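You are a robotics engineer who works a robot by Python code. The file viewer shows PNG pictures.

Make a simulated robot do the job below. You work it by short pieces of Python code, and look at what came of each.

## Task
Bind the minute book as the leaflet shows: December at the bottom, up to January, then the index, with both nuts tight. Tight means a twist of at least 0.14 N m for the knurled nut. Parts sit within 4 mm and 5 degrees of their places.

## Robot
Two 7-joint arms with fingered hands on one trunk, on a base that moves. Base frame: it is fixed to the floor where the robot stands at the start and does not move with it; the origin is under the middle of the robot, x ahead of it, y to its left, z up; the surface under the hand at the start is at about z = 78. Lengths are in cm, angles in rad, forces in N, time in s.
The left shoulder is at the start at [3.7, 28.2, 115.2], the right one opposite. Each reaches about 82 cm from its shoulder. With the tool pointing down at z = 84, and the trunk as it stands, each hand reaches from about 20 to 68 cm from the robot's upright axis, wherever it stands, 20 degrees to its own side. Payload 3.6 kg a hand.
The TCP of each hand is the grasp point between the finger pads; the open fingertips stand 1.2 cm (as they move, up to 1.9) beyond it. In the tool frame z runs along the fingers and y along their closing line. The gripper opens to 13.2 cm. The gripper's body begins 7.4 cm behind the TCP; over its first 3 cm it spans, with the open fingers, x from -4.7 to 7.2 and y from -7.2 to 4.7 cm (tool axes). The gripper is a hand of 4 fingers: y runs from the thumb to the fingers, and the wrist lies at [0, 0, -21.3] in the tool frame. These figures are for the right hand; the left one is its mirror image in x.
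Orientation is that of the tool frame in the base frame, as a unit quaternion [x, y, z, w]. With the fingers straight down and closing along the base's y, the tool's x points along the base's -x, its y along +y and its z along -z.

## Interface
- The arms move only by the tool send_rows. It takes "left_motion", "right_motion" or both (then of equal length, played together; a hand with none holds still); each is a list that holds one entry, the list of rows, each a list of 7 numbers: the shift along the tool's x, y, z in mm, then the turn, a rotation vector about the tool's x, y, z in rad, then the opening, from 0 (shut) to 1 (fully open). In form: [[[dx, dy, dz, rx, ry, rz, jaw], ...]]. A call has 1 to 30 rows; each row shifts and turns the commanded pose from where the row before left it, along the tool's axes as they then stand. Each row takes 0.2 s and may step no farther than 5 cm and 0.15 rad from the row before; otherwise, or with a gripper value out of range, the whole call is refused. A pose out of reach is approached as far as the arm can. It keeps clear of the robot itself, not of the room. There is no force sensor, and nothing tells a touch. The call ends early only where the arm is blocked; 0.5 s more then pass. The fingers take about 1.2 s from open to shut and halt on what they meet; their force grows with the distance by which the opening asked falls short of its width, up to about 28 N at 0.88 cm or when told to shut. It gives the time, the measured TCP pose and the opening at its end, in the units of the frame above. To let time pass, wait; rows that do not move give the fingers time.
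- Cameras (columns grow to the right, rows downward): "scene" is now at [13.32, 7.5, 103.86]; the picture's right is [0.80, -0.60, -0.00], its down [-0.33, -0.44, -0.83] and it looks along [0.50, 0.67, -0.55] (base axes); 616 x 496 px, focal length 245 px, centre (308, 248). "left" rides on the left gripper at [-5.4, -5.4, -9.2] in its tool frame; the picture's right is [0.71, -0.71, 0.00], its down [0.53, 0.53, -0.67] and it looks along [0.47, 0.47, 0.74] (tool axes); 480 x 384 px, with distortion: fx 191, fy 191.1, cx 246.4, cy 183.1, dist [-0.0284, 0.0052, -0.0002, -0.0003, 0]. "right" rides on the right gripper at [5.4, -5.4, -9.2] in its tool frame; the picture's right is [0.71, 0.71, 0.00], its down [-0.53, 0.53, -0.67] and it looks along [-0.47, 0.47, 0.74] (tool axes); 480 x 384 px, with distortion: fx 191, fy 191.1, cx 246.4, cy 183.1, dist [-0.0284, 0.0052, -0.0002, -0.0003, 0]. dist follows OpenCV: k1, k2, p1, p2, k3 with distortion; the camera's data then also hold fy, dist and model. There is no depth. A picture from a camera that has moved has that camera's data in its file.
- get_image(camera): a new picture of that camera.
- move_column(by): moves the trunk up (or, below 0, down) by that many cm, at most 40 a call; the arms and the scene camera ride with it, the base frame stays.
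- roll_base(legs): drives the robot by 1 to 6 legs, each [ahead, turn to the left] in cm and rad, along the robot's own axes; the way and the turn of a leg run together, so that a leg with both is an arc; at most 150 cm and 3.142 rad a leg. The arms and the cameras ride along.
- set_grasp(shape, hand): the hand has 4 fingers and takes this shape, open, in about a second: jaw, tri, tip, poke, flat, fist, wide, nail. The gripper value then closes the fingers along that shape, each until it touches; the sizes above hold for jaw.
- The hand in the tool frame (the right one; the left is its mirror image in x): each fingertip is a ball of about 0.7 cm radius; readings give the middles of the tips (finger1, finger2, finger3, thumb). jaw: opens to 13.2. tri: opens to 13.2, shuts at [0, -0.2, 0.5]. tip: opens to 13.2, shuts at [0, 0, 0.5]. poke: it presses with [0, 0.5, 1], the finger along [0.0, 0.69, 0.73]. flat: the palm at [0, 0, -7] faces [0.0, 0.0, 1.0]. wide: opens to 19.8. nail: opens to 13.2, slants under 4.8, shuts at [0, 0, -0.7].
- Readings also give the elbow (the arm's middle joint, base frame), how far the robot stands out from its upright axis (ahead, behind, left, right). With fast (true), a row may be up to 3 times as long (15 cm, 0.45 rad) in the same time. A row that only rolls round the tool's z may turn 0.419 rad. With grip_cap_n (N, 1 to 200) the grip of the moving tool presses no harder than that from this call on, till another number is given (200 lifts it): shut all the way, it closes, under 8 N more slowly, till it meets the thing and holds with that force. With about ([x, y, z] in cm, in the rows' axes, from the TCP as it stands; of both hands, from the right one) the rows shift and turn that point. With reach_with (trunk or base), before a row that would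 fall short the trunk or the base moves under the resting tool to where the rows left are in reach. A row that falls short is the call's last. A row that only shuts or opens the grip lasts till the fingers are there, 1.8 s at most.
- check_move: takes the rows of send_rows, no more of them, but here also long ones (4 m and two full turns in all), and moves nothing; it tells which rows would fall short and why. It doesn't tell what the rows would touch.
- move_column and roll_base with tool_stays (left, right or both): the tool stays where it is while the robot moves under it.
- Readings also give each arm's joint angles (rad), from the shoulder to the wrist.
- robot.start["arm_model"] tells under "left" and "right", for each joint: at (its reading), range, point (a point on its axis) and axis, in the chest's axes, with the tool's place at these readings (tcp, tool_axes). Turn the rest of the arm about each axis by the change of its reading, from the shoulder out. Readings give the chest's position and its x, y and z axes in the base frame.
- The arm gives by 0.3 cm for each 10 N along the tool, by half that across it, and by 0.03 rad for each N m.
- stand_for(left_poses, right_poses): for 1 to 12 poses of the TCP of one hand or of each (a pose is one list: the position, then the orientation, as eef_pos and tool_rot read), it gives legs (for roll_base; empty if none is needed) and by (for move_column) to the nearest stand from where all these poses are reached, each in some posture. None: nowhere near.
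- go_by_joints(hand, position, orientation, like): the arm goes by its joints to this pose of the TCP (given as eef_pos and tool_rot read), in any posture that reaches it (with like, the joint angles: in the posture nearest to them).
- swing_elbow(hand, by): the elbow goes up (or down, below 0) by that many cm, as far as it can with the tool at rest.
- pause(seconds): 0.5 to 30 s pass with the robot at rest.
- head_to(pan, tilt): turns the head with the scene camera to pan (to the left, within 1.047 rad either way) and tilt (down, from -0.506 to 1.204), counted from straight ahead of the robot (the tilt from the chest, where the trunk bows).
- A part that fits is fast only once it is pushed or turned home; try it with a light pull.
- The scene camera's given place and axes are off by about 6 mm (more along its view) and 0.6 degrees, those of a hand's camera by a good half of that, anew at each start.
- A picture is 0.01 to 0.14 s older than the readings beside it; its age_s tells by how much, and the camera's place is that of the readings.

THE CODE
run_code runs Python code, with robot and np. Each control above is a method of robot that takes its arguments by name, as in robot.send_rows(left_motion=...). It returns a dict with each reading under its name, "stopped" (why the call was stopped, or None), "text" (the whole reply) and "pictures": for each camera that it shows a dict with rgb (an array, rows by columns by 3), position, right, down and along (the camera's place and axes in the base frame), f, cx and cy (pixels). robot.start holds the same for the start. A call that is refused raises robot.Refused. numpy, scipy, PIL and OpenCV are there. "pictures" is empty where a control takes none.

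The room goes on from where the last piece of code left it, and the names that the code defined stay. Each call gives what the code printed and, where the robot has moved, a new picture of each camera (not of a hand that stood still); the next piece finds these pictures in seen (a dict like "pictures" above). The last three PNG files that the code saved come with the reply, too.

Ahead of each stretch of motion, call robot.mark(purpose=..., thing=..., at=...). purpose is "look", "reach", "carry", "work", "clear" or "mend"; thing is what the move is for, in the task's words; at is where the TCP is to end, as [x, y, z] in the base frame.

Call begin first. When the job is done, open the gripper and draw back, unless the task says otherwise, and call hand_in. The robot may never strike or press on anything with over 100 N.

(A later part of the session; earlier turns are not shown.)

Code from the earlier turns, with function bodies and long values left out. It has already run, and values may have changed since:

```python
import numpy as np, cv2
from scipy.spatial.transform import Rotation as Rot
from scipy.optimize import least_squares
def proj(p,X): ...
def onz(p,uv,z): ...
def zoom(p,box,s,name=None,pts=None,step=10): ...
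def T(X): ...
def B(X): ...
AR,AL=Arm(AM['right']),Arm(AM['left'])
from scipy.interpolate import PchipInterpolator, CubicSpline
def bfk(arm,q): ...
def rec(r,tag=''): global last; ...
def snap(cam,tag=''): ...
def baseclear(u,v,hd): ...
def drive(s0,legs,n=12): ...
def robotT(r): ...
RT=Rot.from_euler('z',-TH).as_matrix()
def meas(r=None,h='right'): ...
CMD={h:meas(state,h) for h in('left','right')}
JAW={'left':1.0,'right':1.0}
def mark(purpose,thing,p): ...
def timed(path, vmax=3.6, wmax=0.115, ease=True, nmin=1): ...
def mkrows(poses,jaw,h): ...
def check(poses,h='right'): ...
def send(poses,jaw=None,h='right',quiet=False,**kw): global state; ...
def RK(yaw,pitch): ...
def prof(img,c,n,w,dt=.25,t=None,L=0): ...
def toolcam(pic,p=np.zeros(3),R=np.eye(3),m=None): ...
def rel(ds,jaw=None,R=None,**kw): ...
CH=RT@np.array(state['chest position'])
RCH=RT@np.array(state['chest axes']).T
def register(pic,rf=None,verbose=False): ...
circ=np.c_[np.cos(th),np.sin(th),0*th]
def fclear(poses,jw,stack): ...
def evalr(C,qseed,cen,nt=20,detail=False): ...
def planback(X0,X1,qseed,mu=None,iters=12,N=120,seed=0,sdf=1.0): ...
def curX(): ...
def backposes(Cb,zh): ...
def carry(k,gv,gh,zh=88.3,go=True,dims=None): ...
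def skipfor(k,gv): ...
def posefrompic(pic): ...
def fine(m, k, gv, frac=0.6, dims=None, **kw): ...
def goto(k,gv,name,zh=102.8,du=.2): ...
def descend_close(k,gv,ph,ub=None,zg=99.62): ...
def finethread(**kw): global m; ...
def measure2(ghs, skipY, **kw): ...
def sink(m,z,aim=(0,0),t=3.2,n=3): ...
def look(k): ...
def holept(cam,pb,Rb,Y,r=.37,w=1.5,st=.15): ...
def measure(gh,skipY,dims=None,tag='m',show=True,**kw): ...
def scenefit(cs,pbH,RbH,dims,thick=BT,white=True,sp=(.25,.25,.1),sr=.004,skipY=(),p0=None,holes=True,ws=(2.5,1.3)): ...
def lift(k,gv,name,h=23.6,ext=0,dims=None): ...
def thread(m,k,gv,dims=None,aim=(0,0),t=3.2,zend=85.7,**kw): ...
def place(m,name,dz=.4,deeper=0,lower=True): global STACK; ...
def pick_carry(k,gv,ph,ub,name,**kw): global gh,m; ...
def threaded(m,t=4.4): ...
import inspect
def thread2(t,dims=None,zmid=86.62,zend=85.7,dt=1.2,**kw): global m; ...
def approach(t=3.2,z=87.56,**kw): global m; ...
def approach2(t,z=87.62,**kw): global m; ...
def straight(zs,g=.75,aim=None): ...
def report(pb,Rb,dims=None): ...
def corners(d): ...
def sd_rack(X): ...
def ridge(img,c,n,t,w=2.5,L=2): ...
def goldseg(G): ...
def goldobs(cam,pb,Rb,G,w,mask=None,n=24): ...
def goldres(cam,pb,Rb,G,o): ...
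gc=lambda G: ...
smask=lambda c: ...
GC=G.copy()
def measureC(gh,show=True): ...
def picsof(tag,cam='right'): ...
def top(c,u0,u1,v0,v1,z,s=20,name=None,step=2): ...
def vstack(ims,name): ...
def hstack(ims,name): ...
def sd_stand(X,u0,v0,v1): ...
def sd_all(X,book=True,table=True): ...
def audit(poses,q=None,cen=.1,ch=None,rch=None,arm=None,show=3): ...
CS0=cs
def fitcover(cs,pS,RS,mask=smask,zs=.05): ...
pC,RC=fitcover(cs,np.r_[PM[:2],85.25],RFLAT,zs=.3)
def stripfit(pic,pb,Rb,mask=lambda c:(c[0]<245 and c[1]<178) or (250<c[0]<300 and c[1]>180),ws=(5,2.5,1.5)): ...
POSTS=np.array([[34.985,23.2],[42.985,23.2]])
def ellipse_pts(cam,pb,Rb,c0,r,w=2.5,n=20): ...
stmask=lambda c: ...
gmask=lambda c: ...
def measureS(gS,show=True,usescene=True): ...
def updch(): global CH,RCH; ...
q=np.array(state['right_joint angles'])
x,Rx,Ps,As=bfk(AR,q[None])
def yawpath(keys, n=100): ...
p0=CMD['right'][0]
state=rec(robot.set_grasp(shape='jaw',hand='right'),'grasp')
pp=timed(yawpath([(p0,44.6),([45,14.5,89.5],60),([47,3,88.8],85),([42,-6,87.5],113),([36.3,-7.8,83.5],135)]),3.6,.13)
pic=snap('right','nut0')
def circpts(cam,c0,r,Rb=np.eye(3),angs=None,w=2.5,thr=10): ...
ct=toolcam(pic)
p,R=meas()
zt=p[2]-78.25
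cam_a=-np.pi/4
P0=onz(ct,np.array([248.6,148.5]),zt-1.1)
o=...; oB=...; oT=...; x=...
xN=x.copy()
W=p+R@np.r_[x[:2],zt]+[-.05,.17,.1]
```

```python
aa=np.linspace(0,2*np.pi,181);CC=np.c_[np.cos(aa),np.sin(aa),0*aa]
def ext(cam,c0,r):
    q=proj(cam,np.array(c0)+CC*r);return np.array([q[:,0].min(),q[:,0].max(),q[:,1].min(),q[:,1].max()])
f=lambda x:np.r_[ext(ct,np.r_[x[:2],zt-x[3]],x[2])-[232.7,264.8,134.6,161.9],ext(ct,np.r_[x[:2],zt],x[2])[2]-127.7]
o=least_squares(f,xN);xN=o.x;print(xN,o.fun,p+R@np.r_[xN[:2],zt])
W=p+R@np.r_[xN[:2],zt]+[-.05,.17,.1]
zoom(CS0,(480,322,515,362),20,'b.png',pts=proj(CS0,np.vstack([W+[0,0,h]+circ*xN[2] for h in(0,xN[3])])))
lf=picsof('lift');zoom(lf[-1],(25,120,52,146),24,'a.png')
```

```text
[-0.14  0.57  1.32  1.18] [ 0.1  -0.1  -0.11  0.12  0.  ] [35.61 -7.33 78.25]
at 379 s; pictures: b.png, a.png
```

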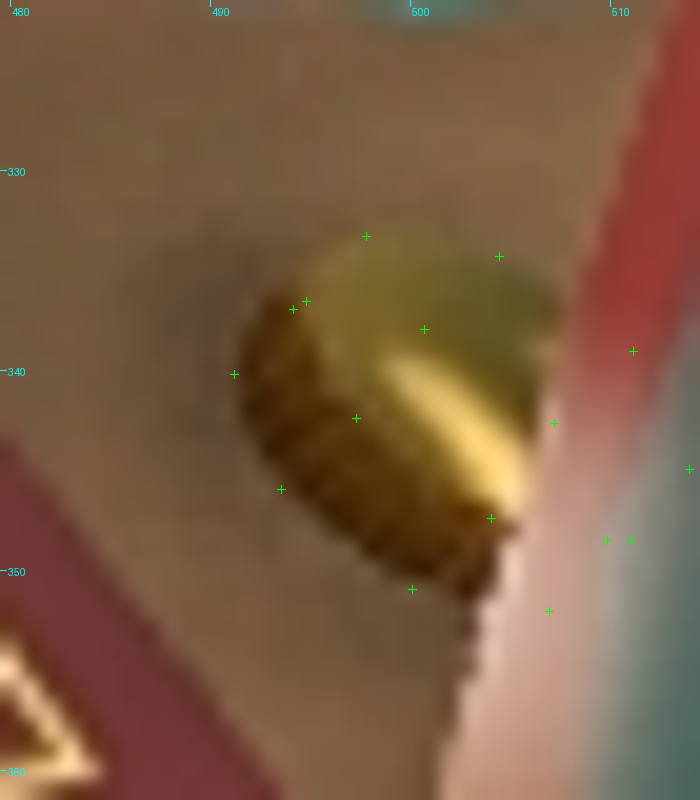

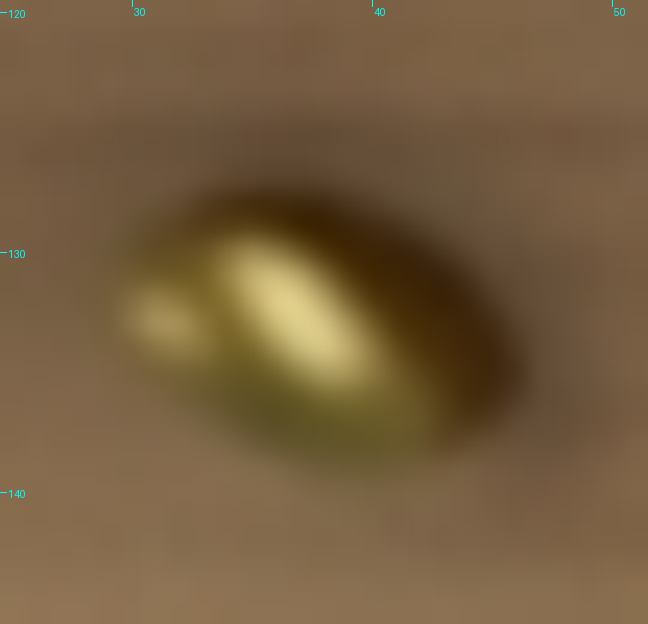

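```python
p0,R0=CMD['right'];d=R0@[-.14,.55,0];dz=79.64-(p[2]+p0[2])/2
rel([d*f+[0,0,dz*g] for f,g in((.5,.15),(.9,.45),(1,.75),(1,.94),(1,1))],jaw=list(np.linspace(5.4,4.2,5)/13.2))
pic=snap('right','nut1');zoom(pic,(170,100,330,240),7,'a.png',step=10)
p,R=meas();ct=toolcam(pic);print(ext(ct,[0,0,p[2]-78.25-1.18],1.32),ext(ct,[0,0,p[2]-78.25],1.32))
```

```text
t=380.9 n=5 at [35.59 -7.37 79.64] dp [-0.16  0.29 -0.03] drot(mrad) [ 0.68 -4.42 -5.1 ] w 4.08 q [-0.051, 1.539, -1.407, 2.225, 0.171, -0.695, -1.141] chest 128.67
[224.84 264.77 156.59 187.72] [226.24 263.57 146.51 176.96]
at 381 s; pictures: scene, right, a.png
```

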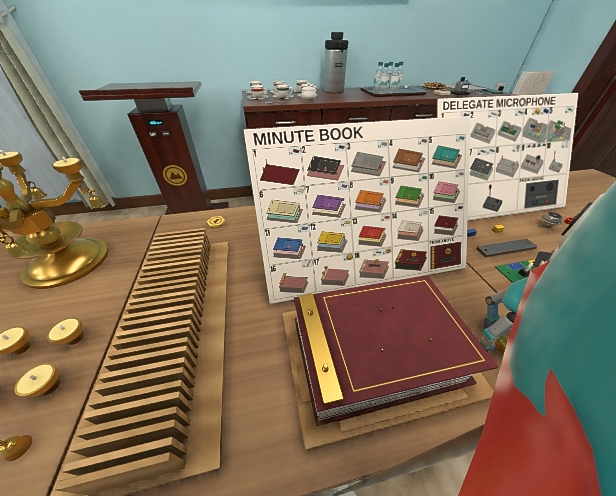

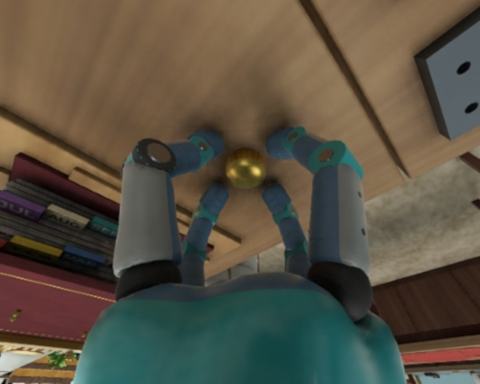

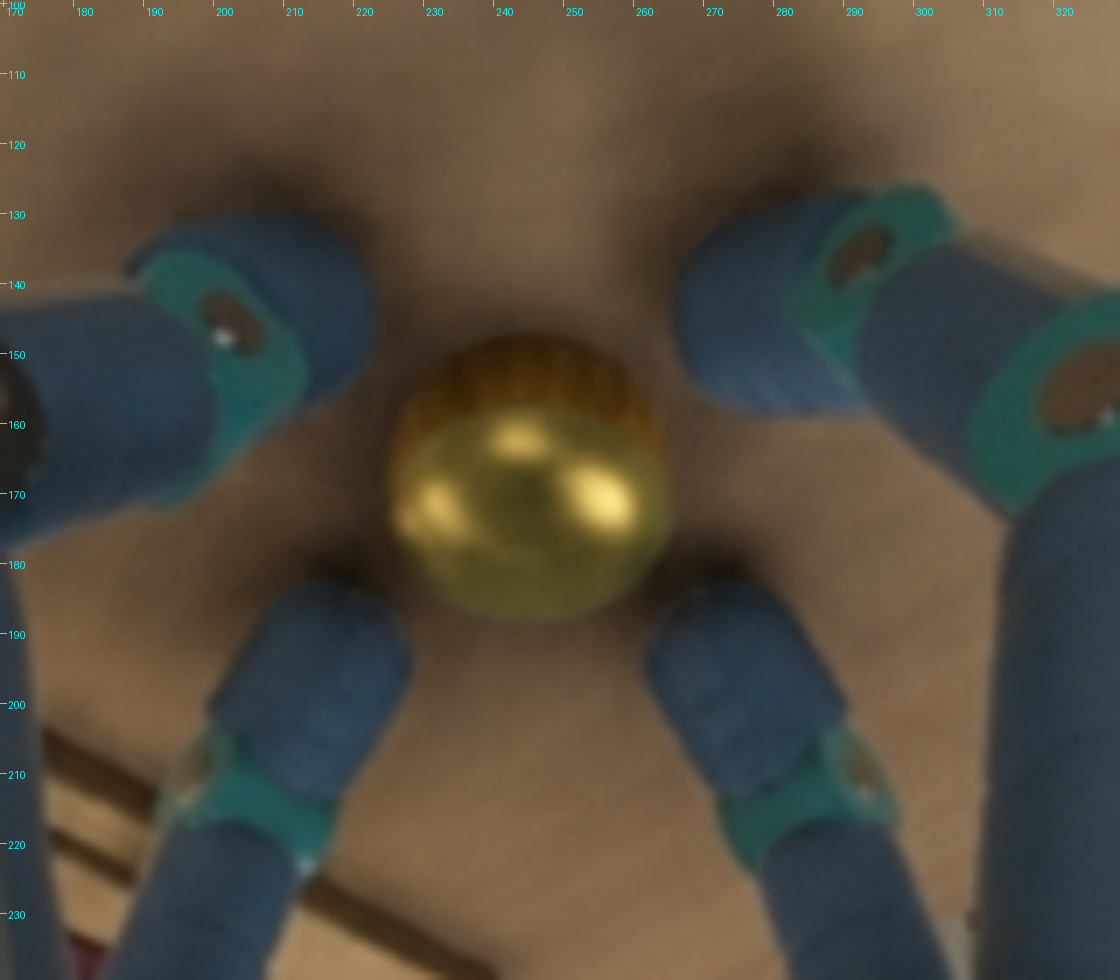

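```python
rel([[0,0,0]],jaw=[0]);print(state['right_fingertips'])
assert 2.1<state['right_width']<2.9
mark('carry','knurled nut',[35,23.2,88])
p0=CMD['right'][0]
path=yawpath([(p0,135),(p0+[0,0,2.5],135),([40,-6.5,86.5],146),([46.5,3,88.8],168),([44.5,15,89.8],196),([38,21.7,90.3],220),([35.2,22.75,89.7],230)],n=160)
pp=timed(path,3.3,.125);print(len(pp),check(pp));o=audit(pp,cen=.03,show=3)
```

```text
t=382.3 n=1 at [35.6  -7.36 79.62] dp [-0.15  0.3  -0.05] drot(mrad) [ 2.31 -3.27 -5.1 ] w 2.25 q [-0.051, 1.539, -1.407, 2.225, 0.171, -0.695, -1.141] chest 128.67
[[1.73, 0.01, 0.56], [0.0, 1.59, 0.55], [-1.66, -0.01, 0.51], [0.04, -1.69, 0.36]]
18 every row is in reach
0 [35.8 -7.7 80.7] [-0.05  1.59 -1.41  2.27  0.18 -0.69 -1.14] err 0.0 arm 14.0 hand 6.4 head 35.7 elbow [ 42. -22. 126.]
3 [40.3 -6.4 86.6] [ 0.13  1.79 -1.41  2.4   0.46 -0.65 -1.5 ] err 0.0 arm 18.9 hand 9.6 head 34.6 elbow [ 43. -21. 132.]
6 [46.   0.6 88.5] [ 0.39  1.7  -1.34  2.38  0.84 -0.84 -1.96] err 0.0 arm 14.9 hand 4.9 head 31.5 elbow [ 46. -20. 130.]
9 [45.8  9.6 89.4] [ 0.57  1.44 -1.31  2.4   0.9  -1.13 -2.16] err 0.0 arm 15.5 hand 5.2 head 24.9 elbow [ 50. -16. 125.]
12 [43.2 17.3 90. ] [ 0.72  1.17 -1.36  2.39  0.91 -1.34 -2.31] err 0.0 arm 13.6 hand 8.2 head 18.4 elbow [ 53.  -9. 120.]
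15 [37.1 22.1 90.2] [ 0.81  0.9  -1.46  2.41  0.86 -1.49 -2.4 ] err 0.0 arm 9.9 hand 8.7 head 11.0 elbow [ 54.  -1. 116.]
17 [35.2 22.8 89.7] [ 0.83  0.83 -1.52  2.41  0.83 -1.51 -2.45] err 0.0 arm 9.5 hand 8.2 head 9.3 elbow [ 54.   1. 115.]
at 382 s; pictures: scene, right
```

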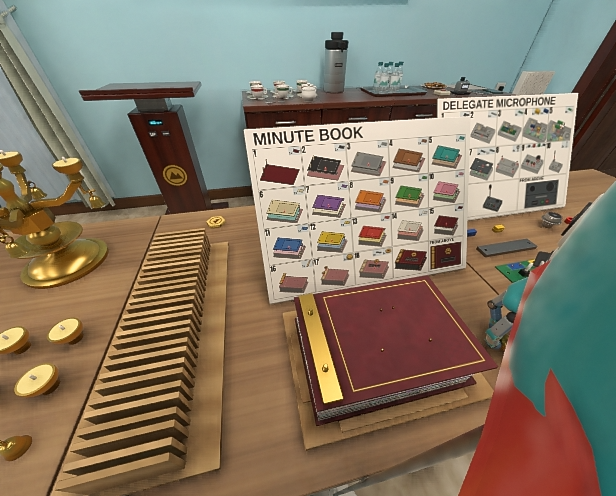

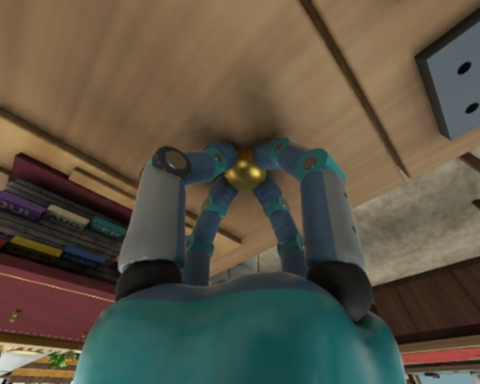

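```python
picA=snap('right','nut2')
send(pp);print(state['right_fingertips'],T(state['right_elbow']))
pic=snap('right','nut3');sn=snap('scene','nut3')
hstack([zoom(picA,(210,135,280,205),9,step=10),zoom(pic,(210,135,280,205),9,step=10)],'a.png')
zoom(sn,(280,300,380,420),8,'b.png')
```

```text
t=386.3 n=18 at [35.04 23.15 89.92] dp [-0.16  0.4   0.22] drot(mrad) [-4.22 -1.48 -0.01] w 2.21 q [0.862, 0.817, -1.55, 2.403, 0.829, -1.497, -2.424] chest 128.65
[[1.73, 0.01, 0.56], [0.0, 1.59, 0.55], [-1.66, -0.01, 0.51], [-0.01, -1.74, 0.51]] [ 54.26   1.93 115.38]
at 386 s; pictures: scene, right, a.png, b.png
```

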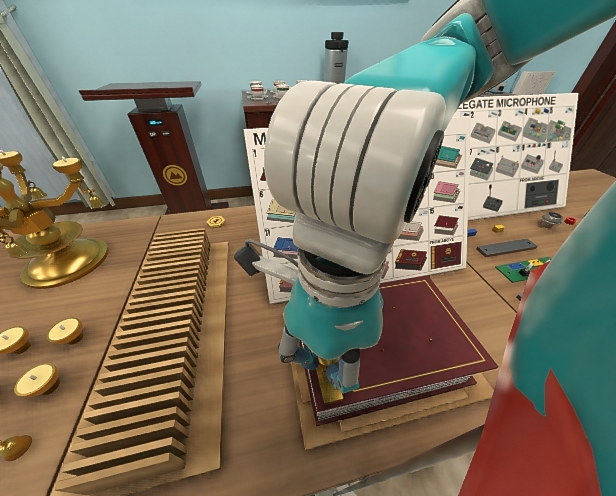

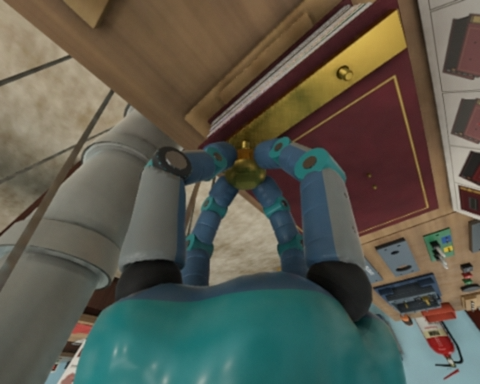

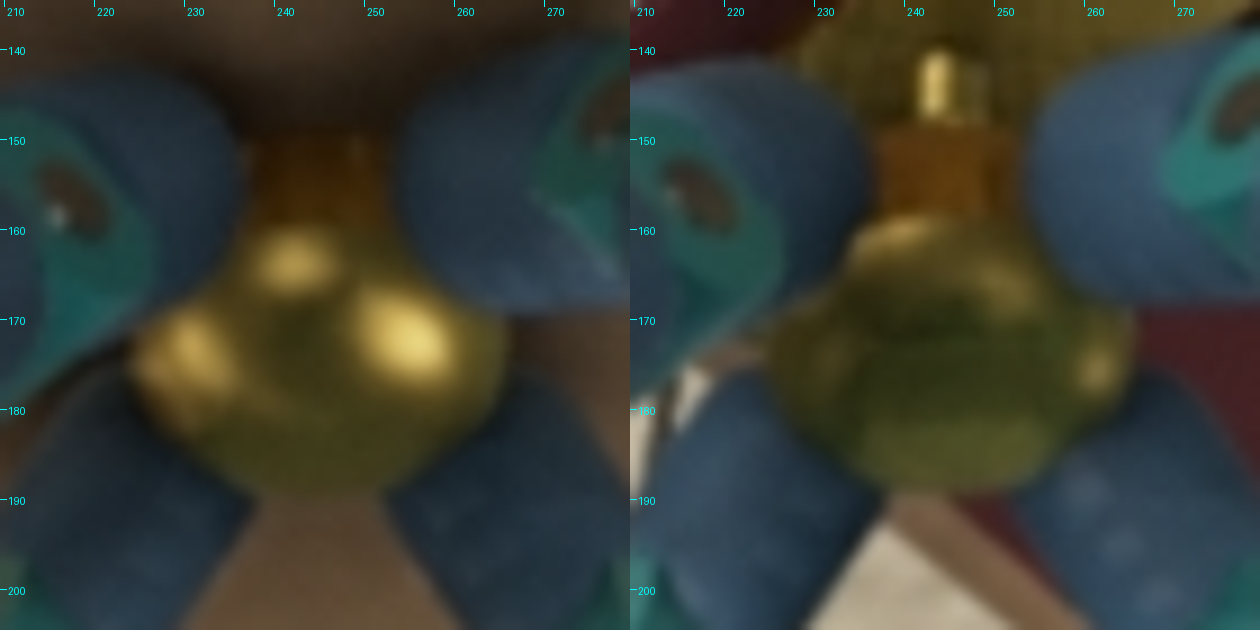

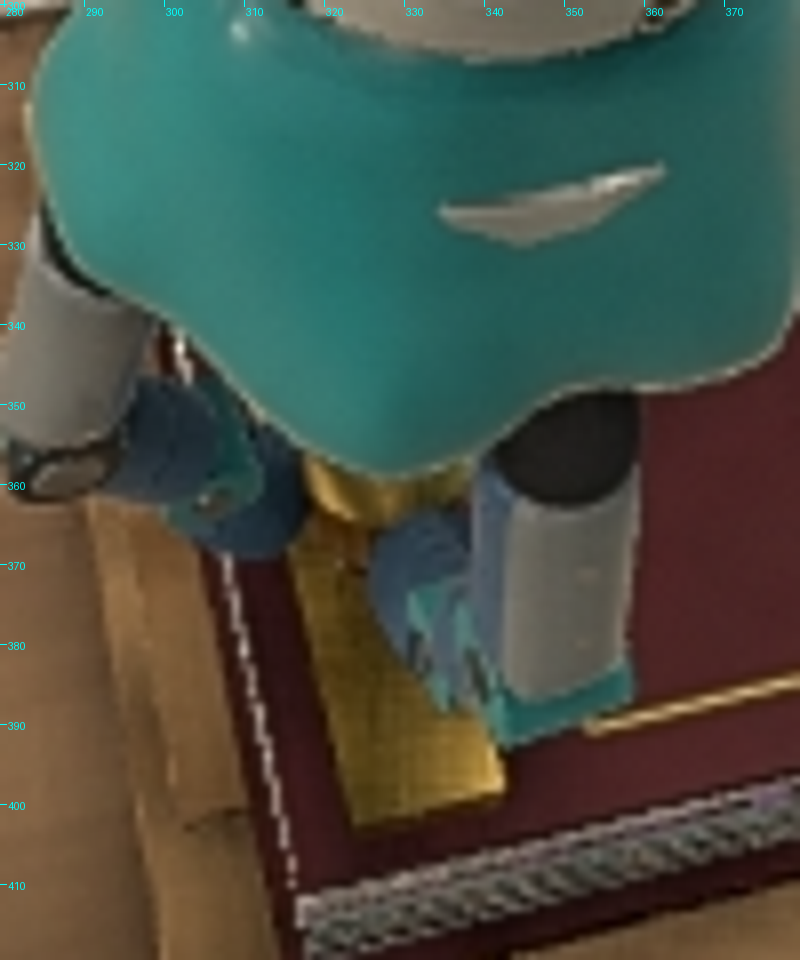

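```python
jmask=lambda c:(140<c[0]<350 and c[1]>136+np.abs(c[0]-245)*0) or (112<c[0]<378 and c[1]>160) or c[1]>275
def locT(pic,mask=jmask,off=np.array([-.0,.15,-.05]),show=None,cover=None,extra=None):
    pc,Rc=cover or (pC,RC)
    p,R=meas();p2,R2=posefrompic(pic);p0=(p+p2)/2+off;R0=Rot.from_matrix([R,R2]).mean().as_matrix();pT,RT_=p0.copy(),R0.copy()
    for w in(6,3,2):
        oG=goldobs(toolcam(pic,pT,RT_),pc,Rc,GC,w,mask,n=60)
        def f(x):
            p1=pT+x[:3];R1=Rot.from_rotvec(x[3:]).as_matrix()@RT_;c=toolcam(pic,p1,R1)
            return np.r_[goldres(c,pc,Rc,GC,oG)/.3,(p1-p0)/.2,Rot.from_matrix(R1@R0.T).as_rotvec()/.005]
        o=least_squares(f,np.zeros(6),loss='soft_l1');o=least_squares(f,o.x,loss='cauchy');pT=pT+o.x[:3];RT_=Rot.from_rotvec(o.x[3:]).as_matrix()@RT_
    r=o.fun[:-6];print(' tool',pT,'vs read',pT-p0+off,'vs cmd',pT-CMD['right'][0],'tilt',np.degrees(RT_[:2,2]),'lines',[int(((oG[:,0]==j)&(np.abs(r)<2)).sum()) for j in range(4)],np.median(np.abs(r)).round(2))
    if show:zoom(pic,(120,0,480,260),3.5,show,step=20,pts=np.vstack([oG[:,2:4],proj(toolcam(pic,pT,RT_),[[*q,z] for q in POSTS for z in(87.05,86.1)])]))
    return pT,RT_
ct=toolcam(pic)
f=lambda x:np.r_[ext(ct,x-[0,0,1.18],1.32)-[224.6,265.8,158.6,189.2],ext(ct,x,1.32)[2]-148.5,(x[2]-1.33)*3]
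o=least_squares(f,[0,0,1.35]);gN=o.x;print(gN,o.fun)
pT,RT_=locT(pic,show='a.png');print('nut bottom',pT+RT_@gN)
zoom(pic,(228,128,264,160),24,'b.png',step=5,pts=proj(toolcam(pic,pT,RT_),np.vstack([[[*POSTS[0],z] for z in(87.05,86.1)],np.r_[POSTS[0],86.1]+circ*.35])))
zoom(pic,(328,58,360,90),24,'c.png',step=5,pts=proj(toolcam(pic,pT,RT_),np.vstack([[[*POSTS[1],z] for z in(87.05,86.1)],np.r_[POSTS[1],86.1]+circ*.35])))
```

```text
[-0.01  0.05  1.25] [ 0.51 -0.52 -0.09  0.36 -0.27 -0.24]
 tool [34.95 23.1  89.83] vs read [-0.01 -0.06 -0.12] vs cmd [-0.25  0.35  0.13] tilt [ 0.28 -0.13] lines [32, 24, 0, 60] 0.07
nut bottom [34.95 23.05 88.58]
at 386 s; pictures: a.png, b.png, c.png
```

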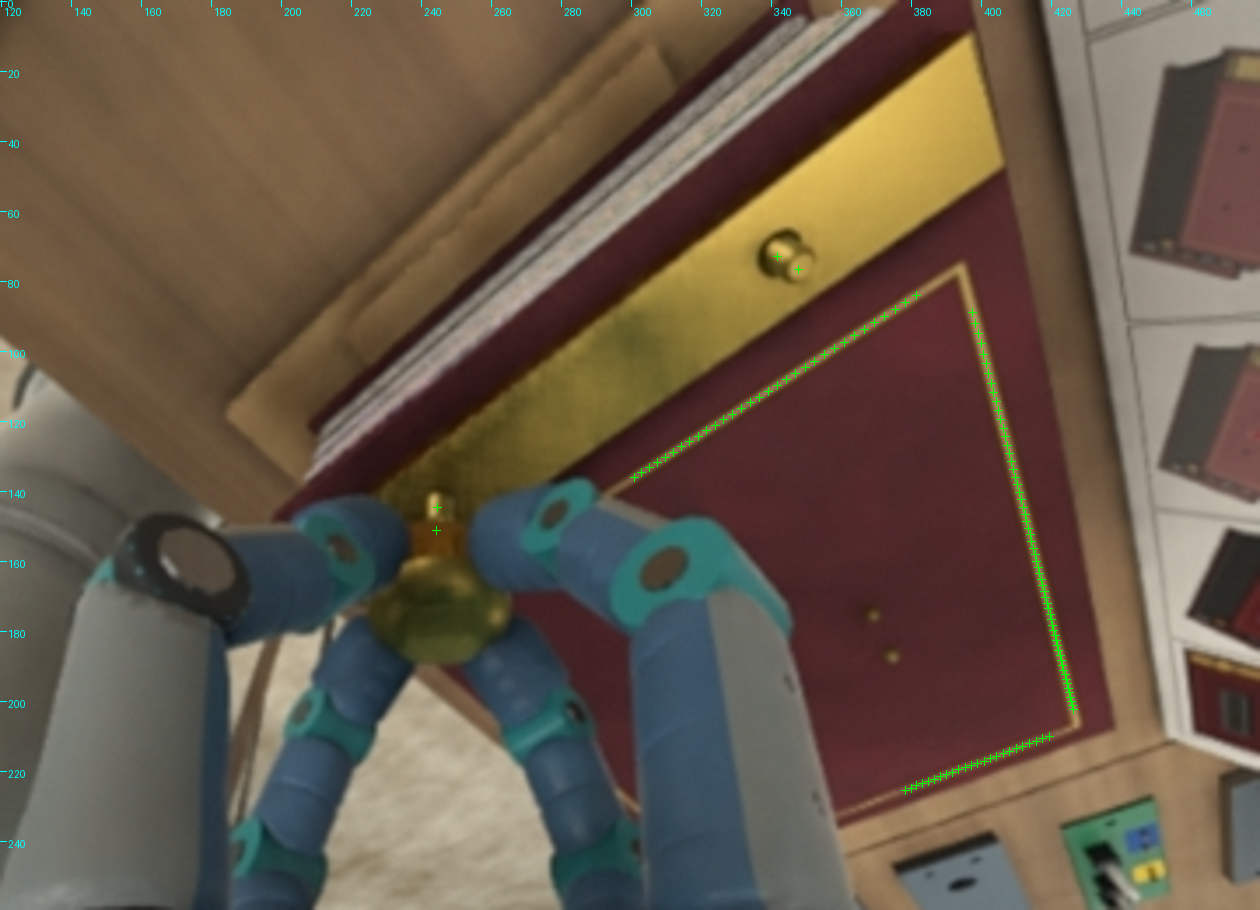

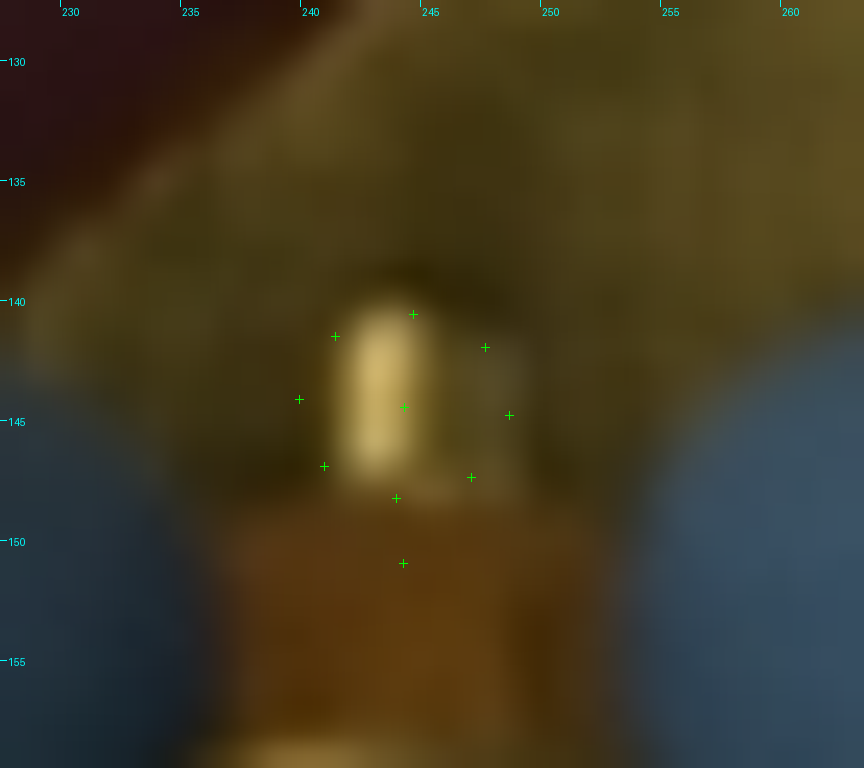

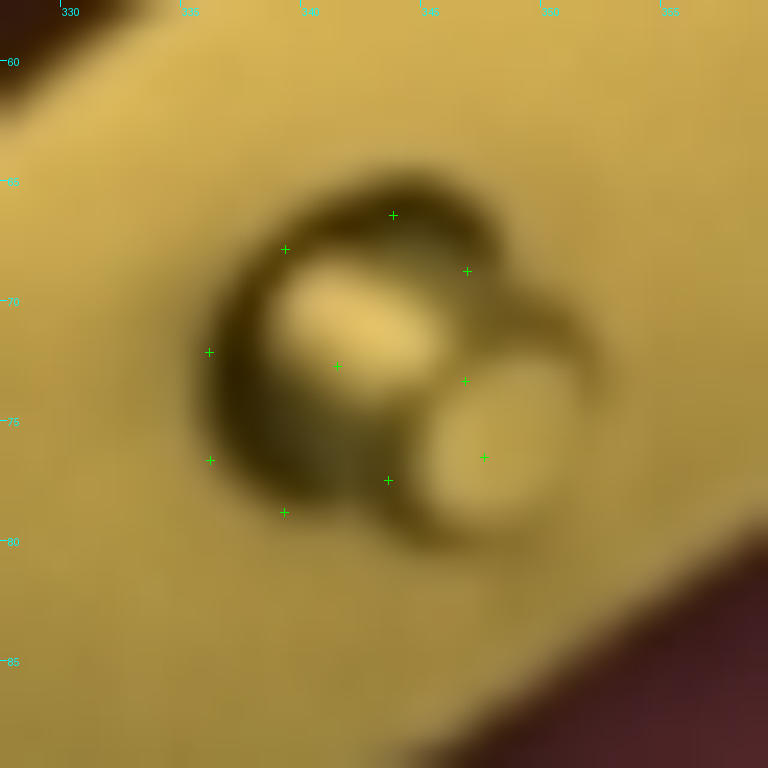

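```python
PN=np.array([35.04,23.18])
e=PN-(pT+RT_@gN)[:2]
rel([np.r_[e,-z] for z in(.3,.8,1.2,1.35)])
pic=snap('right','nut4');pT,RT_=locT(pic);nb=pT+RT_@gN;print('nut bottom',nb,'err',nb[:2]-PN)
```

```text
t=387.3 n=4 at [35.14 23.2  88.43] dp [-0.15  0.32  0.08] drot(mrad) [-4.22 -1.48 -1.96] w 2.15 q [0.845, 0.808, -1.569, 2.361, 0.799, -1.468, -2.44] chest 128.65
 tool [35.52 22.52 87.35] vs read [ 0.39 -0.71 -1.14] vs cmd [ 0.24 -0.36 -1.  ] tilt [ 0.29 -0.1 ] lines [22, 24, 0, 58] 0.06
nut bottom [35.52 22.47 86.1 ] err [ 0.48 -0.71]
at 387 s; pictures: scene, right
```

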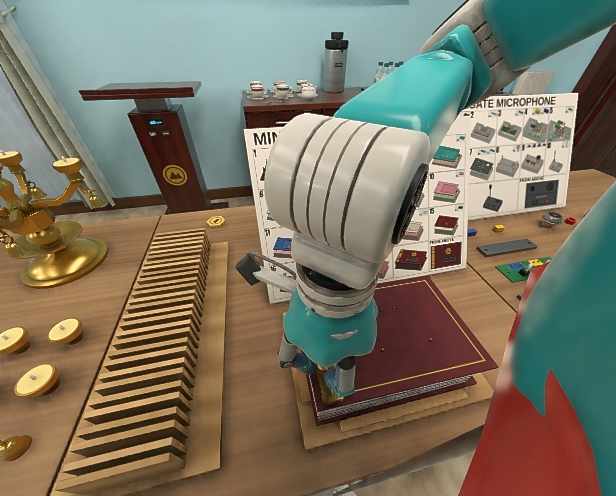

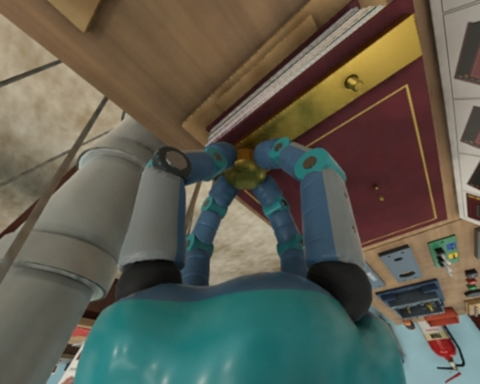

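```python
exec(inspect.getsource(locT).replace("for w in(6,3,2)","for w in ws").replace("extra=None","ws=(3,2.5,2)").replace("off=np.array([-.0,.15,-.05])","off=np.array([-.02,-.03,-.1])"))
pT,RT_=locT(pic,show='a.png');nb=pT+RT_@gN;print('nut bottom',nb,'err',nb[:2]-PN)
c=toolcam(pic,pT,RT_);q=proj(c,np.r_[POSTS[1]+[.055,-.02],87.05]);zoom(pic,(q[0]-20,q[1]-18,q[0]+12,q[1]+14),20,'b.png',step=5,pts=[q])
```

```text
tool [35.09 23.23 88.35] vs read [-0.04 -0.   -0.14] vs cmd [-0.2   0.35 -0.  ] tilt [ 0.23 -0.17] lines [24, 27, 0, 60] 0.06
nut bottom [35.09 23.17 87.1 ] err [ 0.05 -0.01]
at 387 s; pictures: a.png, b.png
```

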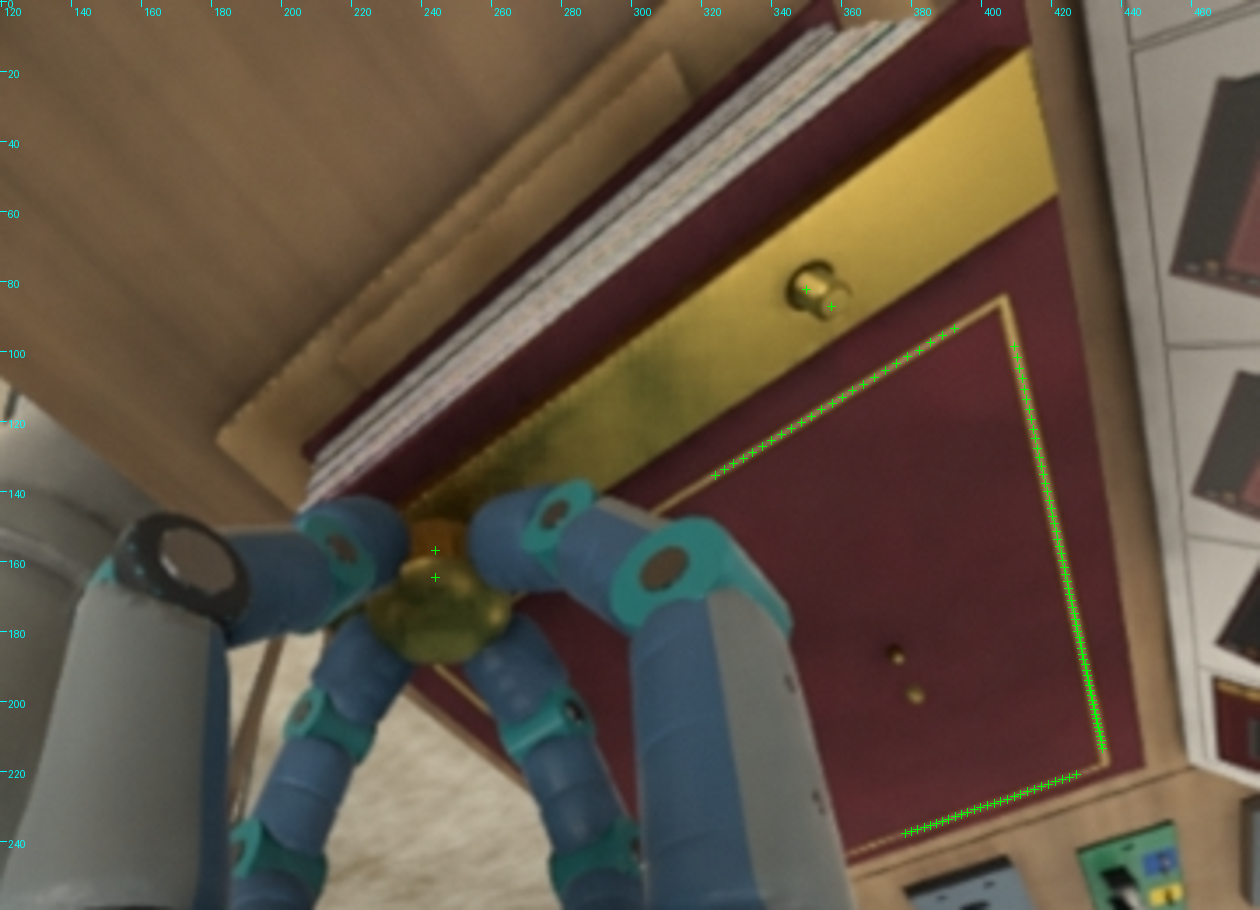

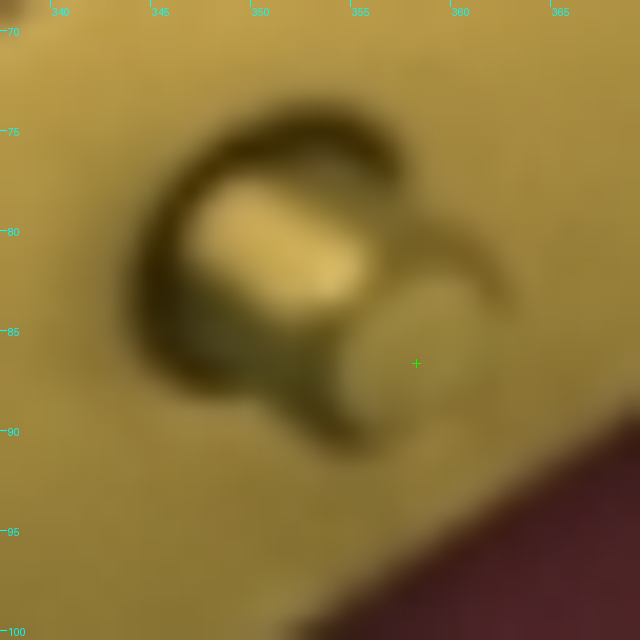

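```python
def nutstate(tag='nut',show=None):
    global pic,pT,RT_,nb
    pic=snap('right',tag);pT,RT_=locT(pic,show=show);nb=pT+RT_@gN;print(' nut bottom',nb,'err',nb[:2]-PN,'w',state['right_width'],state['right_fingertips'])
rel([[-.03,0,-z] for z in(.12,.3,.5)])
nutstate();zoom(pic,(210,135,280,205),9,'a.png',step=10)
```

```text
t=388.4 n=3 at [35.08 23.2  87.92] dp [-0.18  0.32  0.07] drot(mrad) [-2.23 -1.73 -0.01] w 2.19 q [0.838, 0.803, -1.576, 2.349, 0.789, -1.463, -2.443] chest 128.65
 tool [35.07 23.25 87.93] vs read [ 0.03 -0.   -0.06] vs cmd [-0.18  0.37  0.08] tilt [ 0.33 -0.13] lines [22, 28, 0, 60] 0.08
 nut bottom [35.07 23.2  86.68] err [0.03 0.02] w 2.19 [[1.73, 0.01, 0.56], [0.0, 1.59, 0.55], [-1.66, -0.01, 0.51], [-0.01, -1.74, 0.51]]
at 388 s; pictures: scene, right, a.png
```

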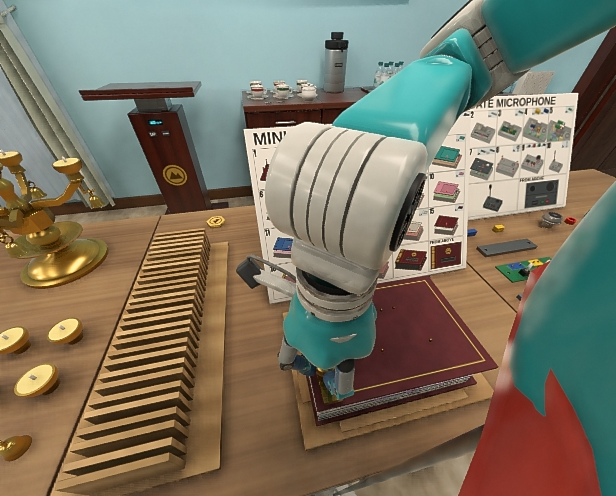

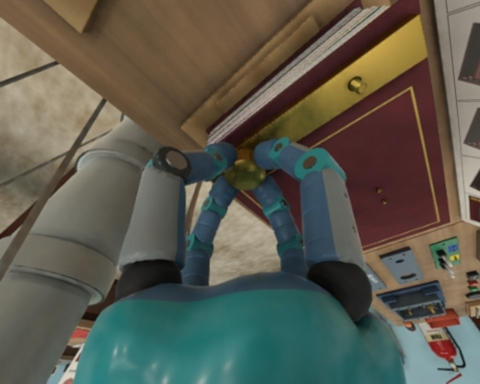

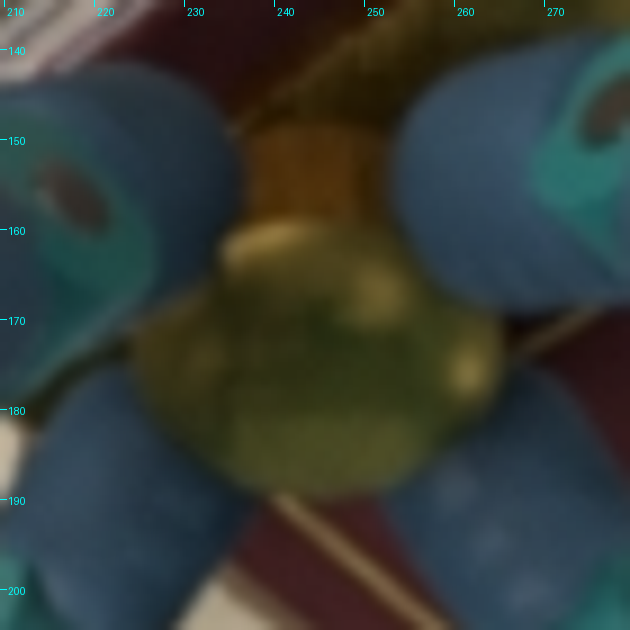

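```python
rel([[0,0,-z] for z in(.12,.25)])
nutstate();zoom(pic,(210,135,280,205),9,'a.png',step=10)
```

```text
t=389.3 n=2 at [35.05 23.35 87.99] dp [-0.21  0.47  0.39] drot(mrad) [-1.98  0.25 -0.01] w 2.25 q [0.838, 0.803, -1.576, 2.347, 0.787, -1.459, -2.445] chest 128.65
 tool [35.07 23.25 87.84] vs read [-0.01 -0.02 -0.13] vs cmd [-0.19  0.37  0.24] tilt [ 0.25 -0.07] lines [22, 26, 0, 60] 0.07
 nut bottom [35.07 23.2  86.59] err [0.03 0.02] w 2.25 [[1.72, 0.01, 0.43], [-0.04, 1.53, 0.52], [-1.56, -0.01, 0.48], [0.0, -1.69, 0.33]]
at 389 s; pictures: scene, a.png
```

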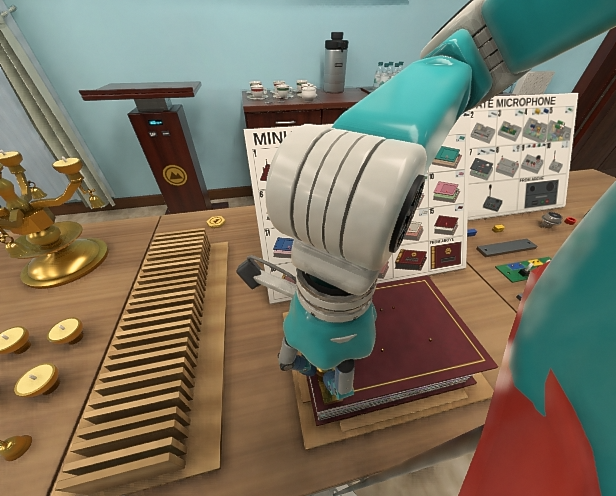

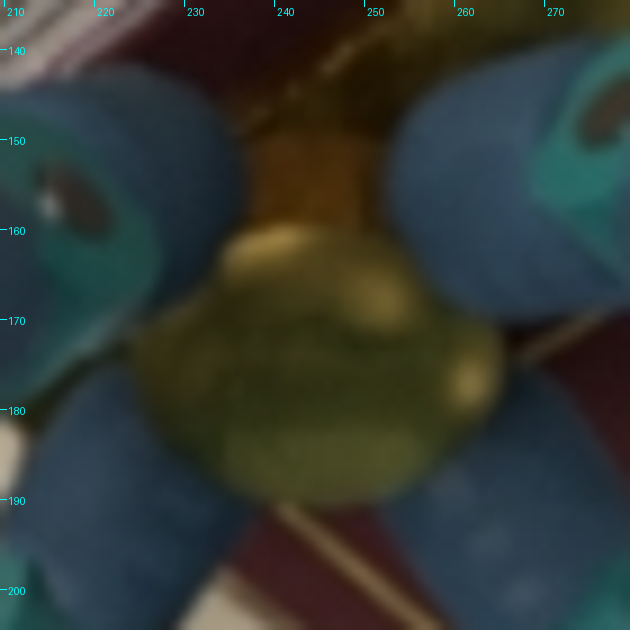

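```python
def roll(a,jaw=None,step=.36,**kw):
    # clockwise from above for a>0, rows that only roll
    global state
    n=max(2,int(np.ceil(abs(a)/step+.6)));w=np.ones(n);w[0]=w[-1]=.65;w=w/w.sum()*a
    j=[JAW['right']]*n if jaw is None else ([jaw]*n if np.isscalar(jaw) else list(jaw)+[jaw[-1]]*n)
    state=rec(robot.send_rows(right_motion=[[[0,0,0,0,0,float(w[i]),float(j[i])] for i in range(n)]],**kw),'roll')
    p,R=CMD['right'];CMD['right']=(p,R@Rot.from_euler('z',a).as_matrix());JAW['right']=j[n-1]
    pm,Rm=meas();print(f"t={state['t']} n={n} at",pm,'dp',pm-p,'drot',1000*Rot.from_matrix(Rm@CMD['right'][1].T).as_rotvec(),'w',state['right_width'],'q',state['right_joint angles'],state['stopped'])
mark('work','knurled nut',[35,23.2,87.4])
roll(2.7);nutstate(show='b.png');zoom(pic,(210,135,280,205),9,'a.png',step=10)
```

```text
t=391.6 n=9 at [35.12 23.16 87.58] dp [-0.14  0.28 -0.02] drot [-1.99 -0.19  0.75] w 2.21 q [0.209, 0.604, -0.955, 2.321, 0.532, -1.873, -0.288] None
 tool [35.06 23.34 87.55] vs read [ 0.04  0.16 -0.05] vs cmd [-0.2   0.46 -0.05] tilt [-0.07 -0.18] lines [47, 0, 16, 21] 0.06
 nut bottom [35.04 23.39 86.3 ] err [0.   0.21] w 2.21 [[1.67, 0.03, 0.51], [0.03, 1.59, 0.53], [-1.59, -0.06, 0.5], [-0.03, -1.7, 0.43]]
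at 392 s; pictures: scene, right, b.png, a.png
```

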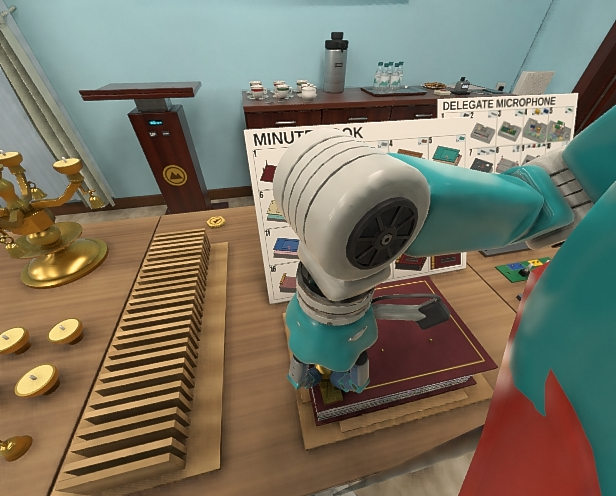

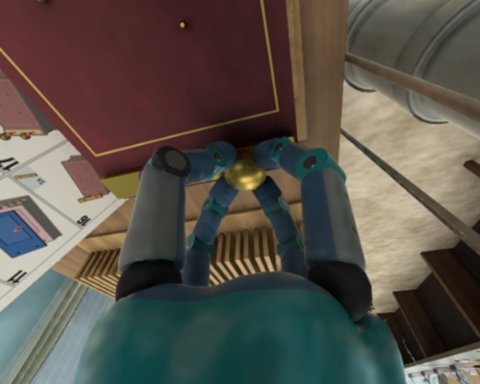

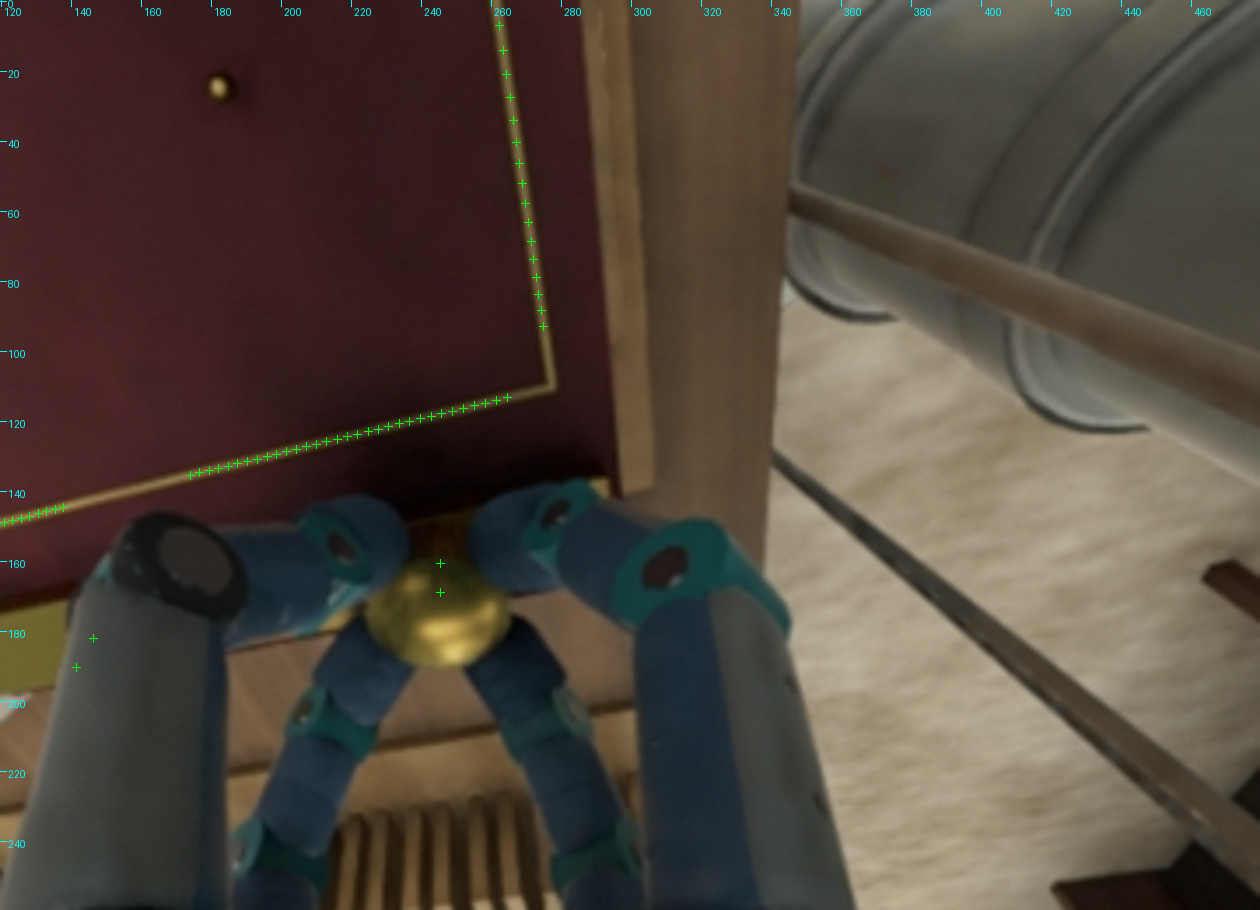

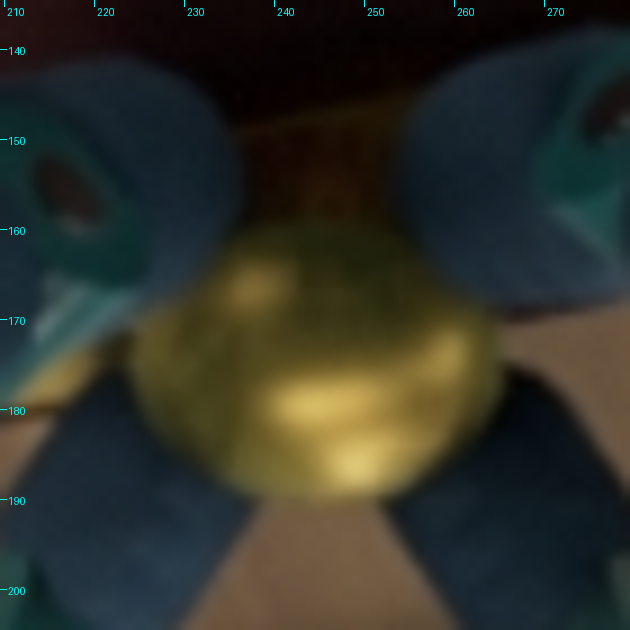

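```python
print(T(state['right_elbow']))
rel([[0,-.04,-.22]]);nutstate()
roll(2.3);nutstate(show='b.png');zoom(pic,(210,135,280,205),9,'a.png',step=10);print(T(state['right_elbow']))
```

```text
[ 40.31  -4.32 102.98]
t=392.3 n=1 at [35.12 23.16 87.54] dp [-0.14  0.32  0.16] drot(mrad) [-1.8  -2.18  4.38] w 2.22 q [0.209, 0.606, -0.956, 2.321, 0.531, -1.869, -0.293] chest 128.74
 tool [35.06 23.35 87.49] vs read [ 0.03  0.17 -0.03] vs cmd [-0.2   0.51  0.11] tilt [ 0.03 -0.13] lines [49, 0, 16, 21] 0.06
 nut bottom [35.04 23.39 86.24] err [0.   0.21] w 2.22 [[1.74, 0.04, 0.34], [0.0, 1.44, 0.48], [-1.47, -0.01, 0.53], [-0.03, -1.7, 0.43]]
t=394.2 n=7 at [35.18 22.96 87.59] dp [-0.08  0.12  0.21] drot [-5.22 -2.96 -8.57] w 2.17 q [-0.045, 0.363, -0.709, 2.309, 0.265, -2.023, 1.639] None
Traceback (most recent call last):
  File "code156", line 4, in <module>
    roll(2.3);nutstate(show='b.png');zoom(pic,(210,135,280,205),9,'a.png',step=10);print(T(state['right_elbow']))
              ~~~~~~~~^^^^^^^^^^^^^^
  File "code153", line 4, in nutstate
    pic=snap('right',tag);pT,RT_=locT(pic,show=show);nb=pT+RT_@gN;print(' nut bottom',nb,'err',nb[:2]-PN,'w',state['right_width'],state['right_fingertips'])
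                                 ~~~~^^^^^^^^^^^^^^^
  File "code121", line 23, in goldres
    S=np.array(goldseg(G));j=o[:,0].astype(int);X=np.c_[S[j,0]+(S[j,1]-S[j,0])*o[:,1:2],0*j]
                             ~^^^^^
IndexError: too many indices for array: array is 1-dimensional, but 2 were indexed
at 394 s; pictures: scene, right
```

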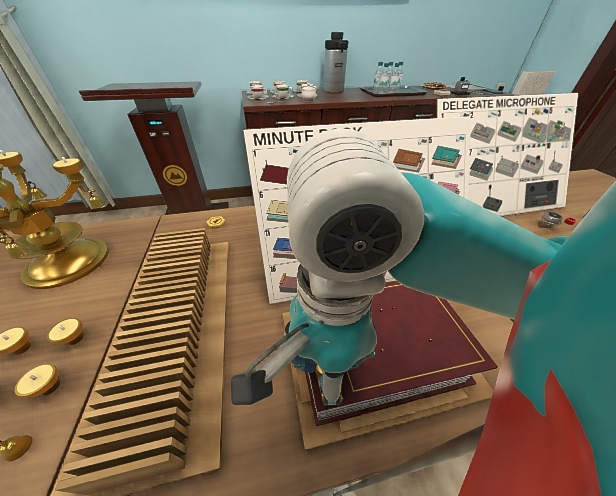

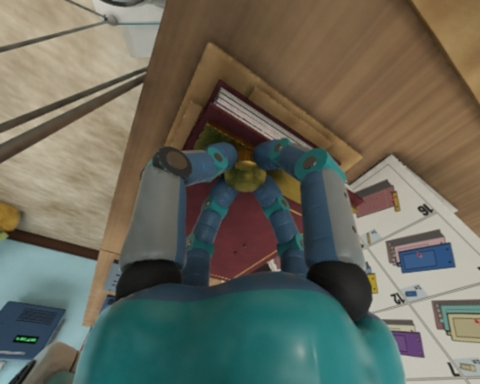

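```python
print(T(state['right_elbow']),state['right_fingertips'],np.degrees(meas()[1][:2,2]))
sn=snap('scene','nut');cs=register(sn)
zoom(cs,(300,345,355,410),16,'b.png',step=5,pts=proj(cs,np.vstack([np.r_[PN,z]+circ*1.32 for z in(86.1,87.28)])))
zoom(pic,(195,120,295,210),12,'a.png',step=10)
```

```text
[30.45 -3.59 99.03] [[1.74, 0.04, 0.34], [0.0, 1.64, 0.51], [-1.56, 0.02, 0.49], [0.03, -1.65, 0.37]] [ 0.17 -0.3 ]
at 394 s; pictures: b.png, a.png
```

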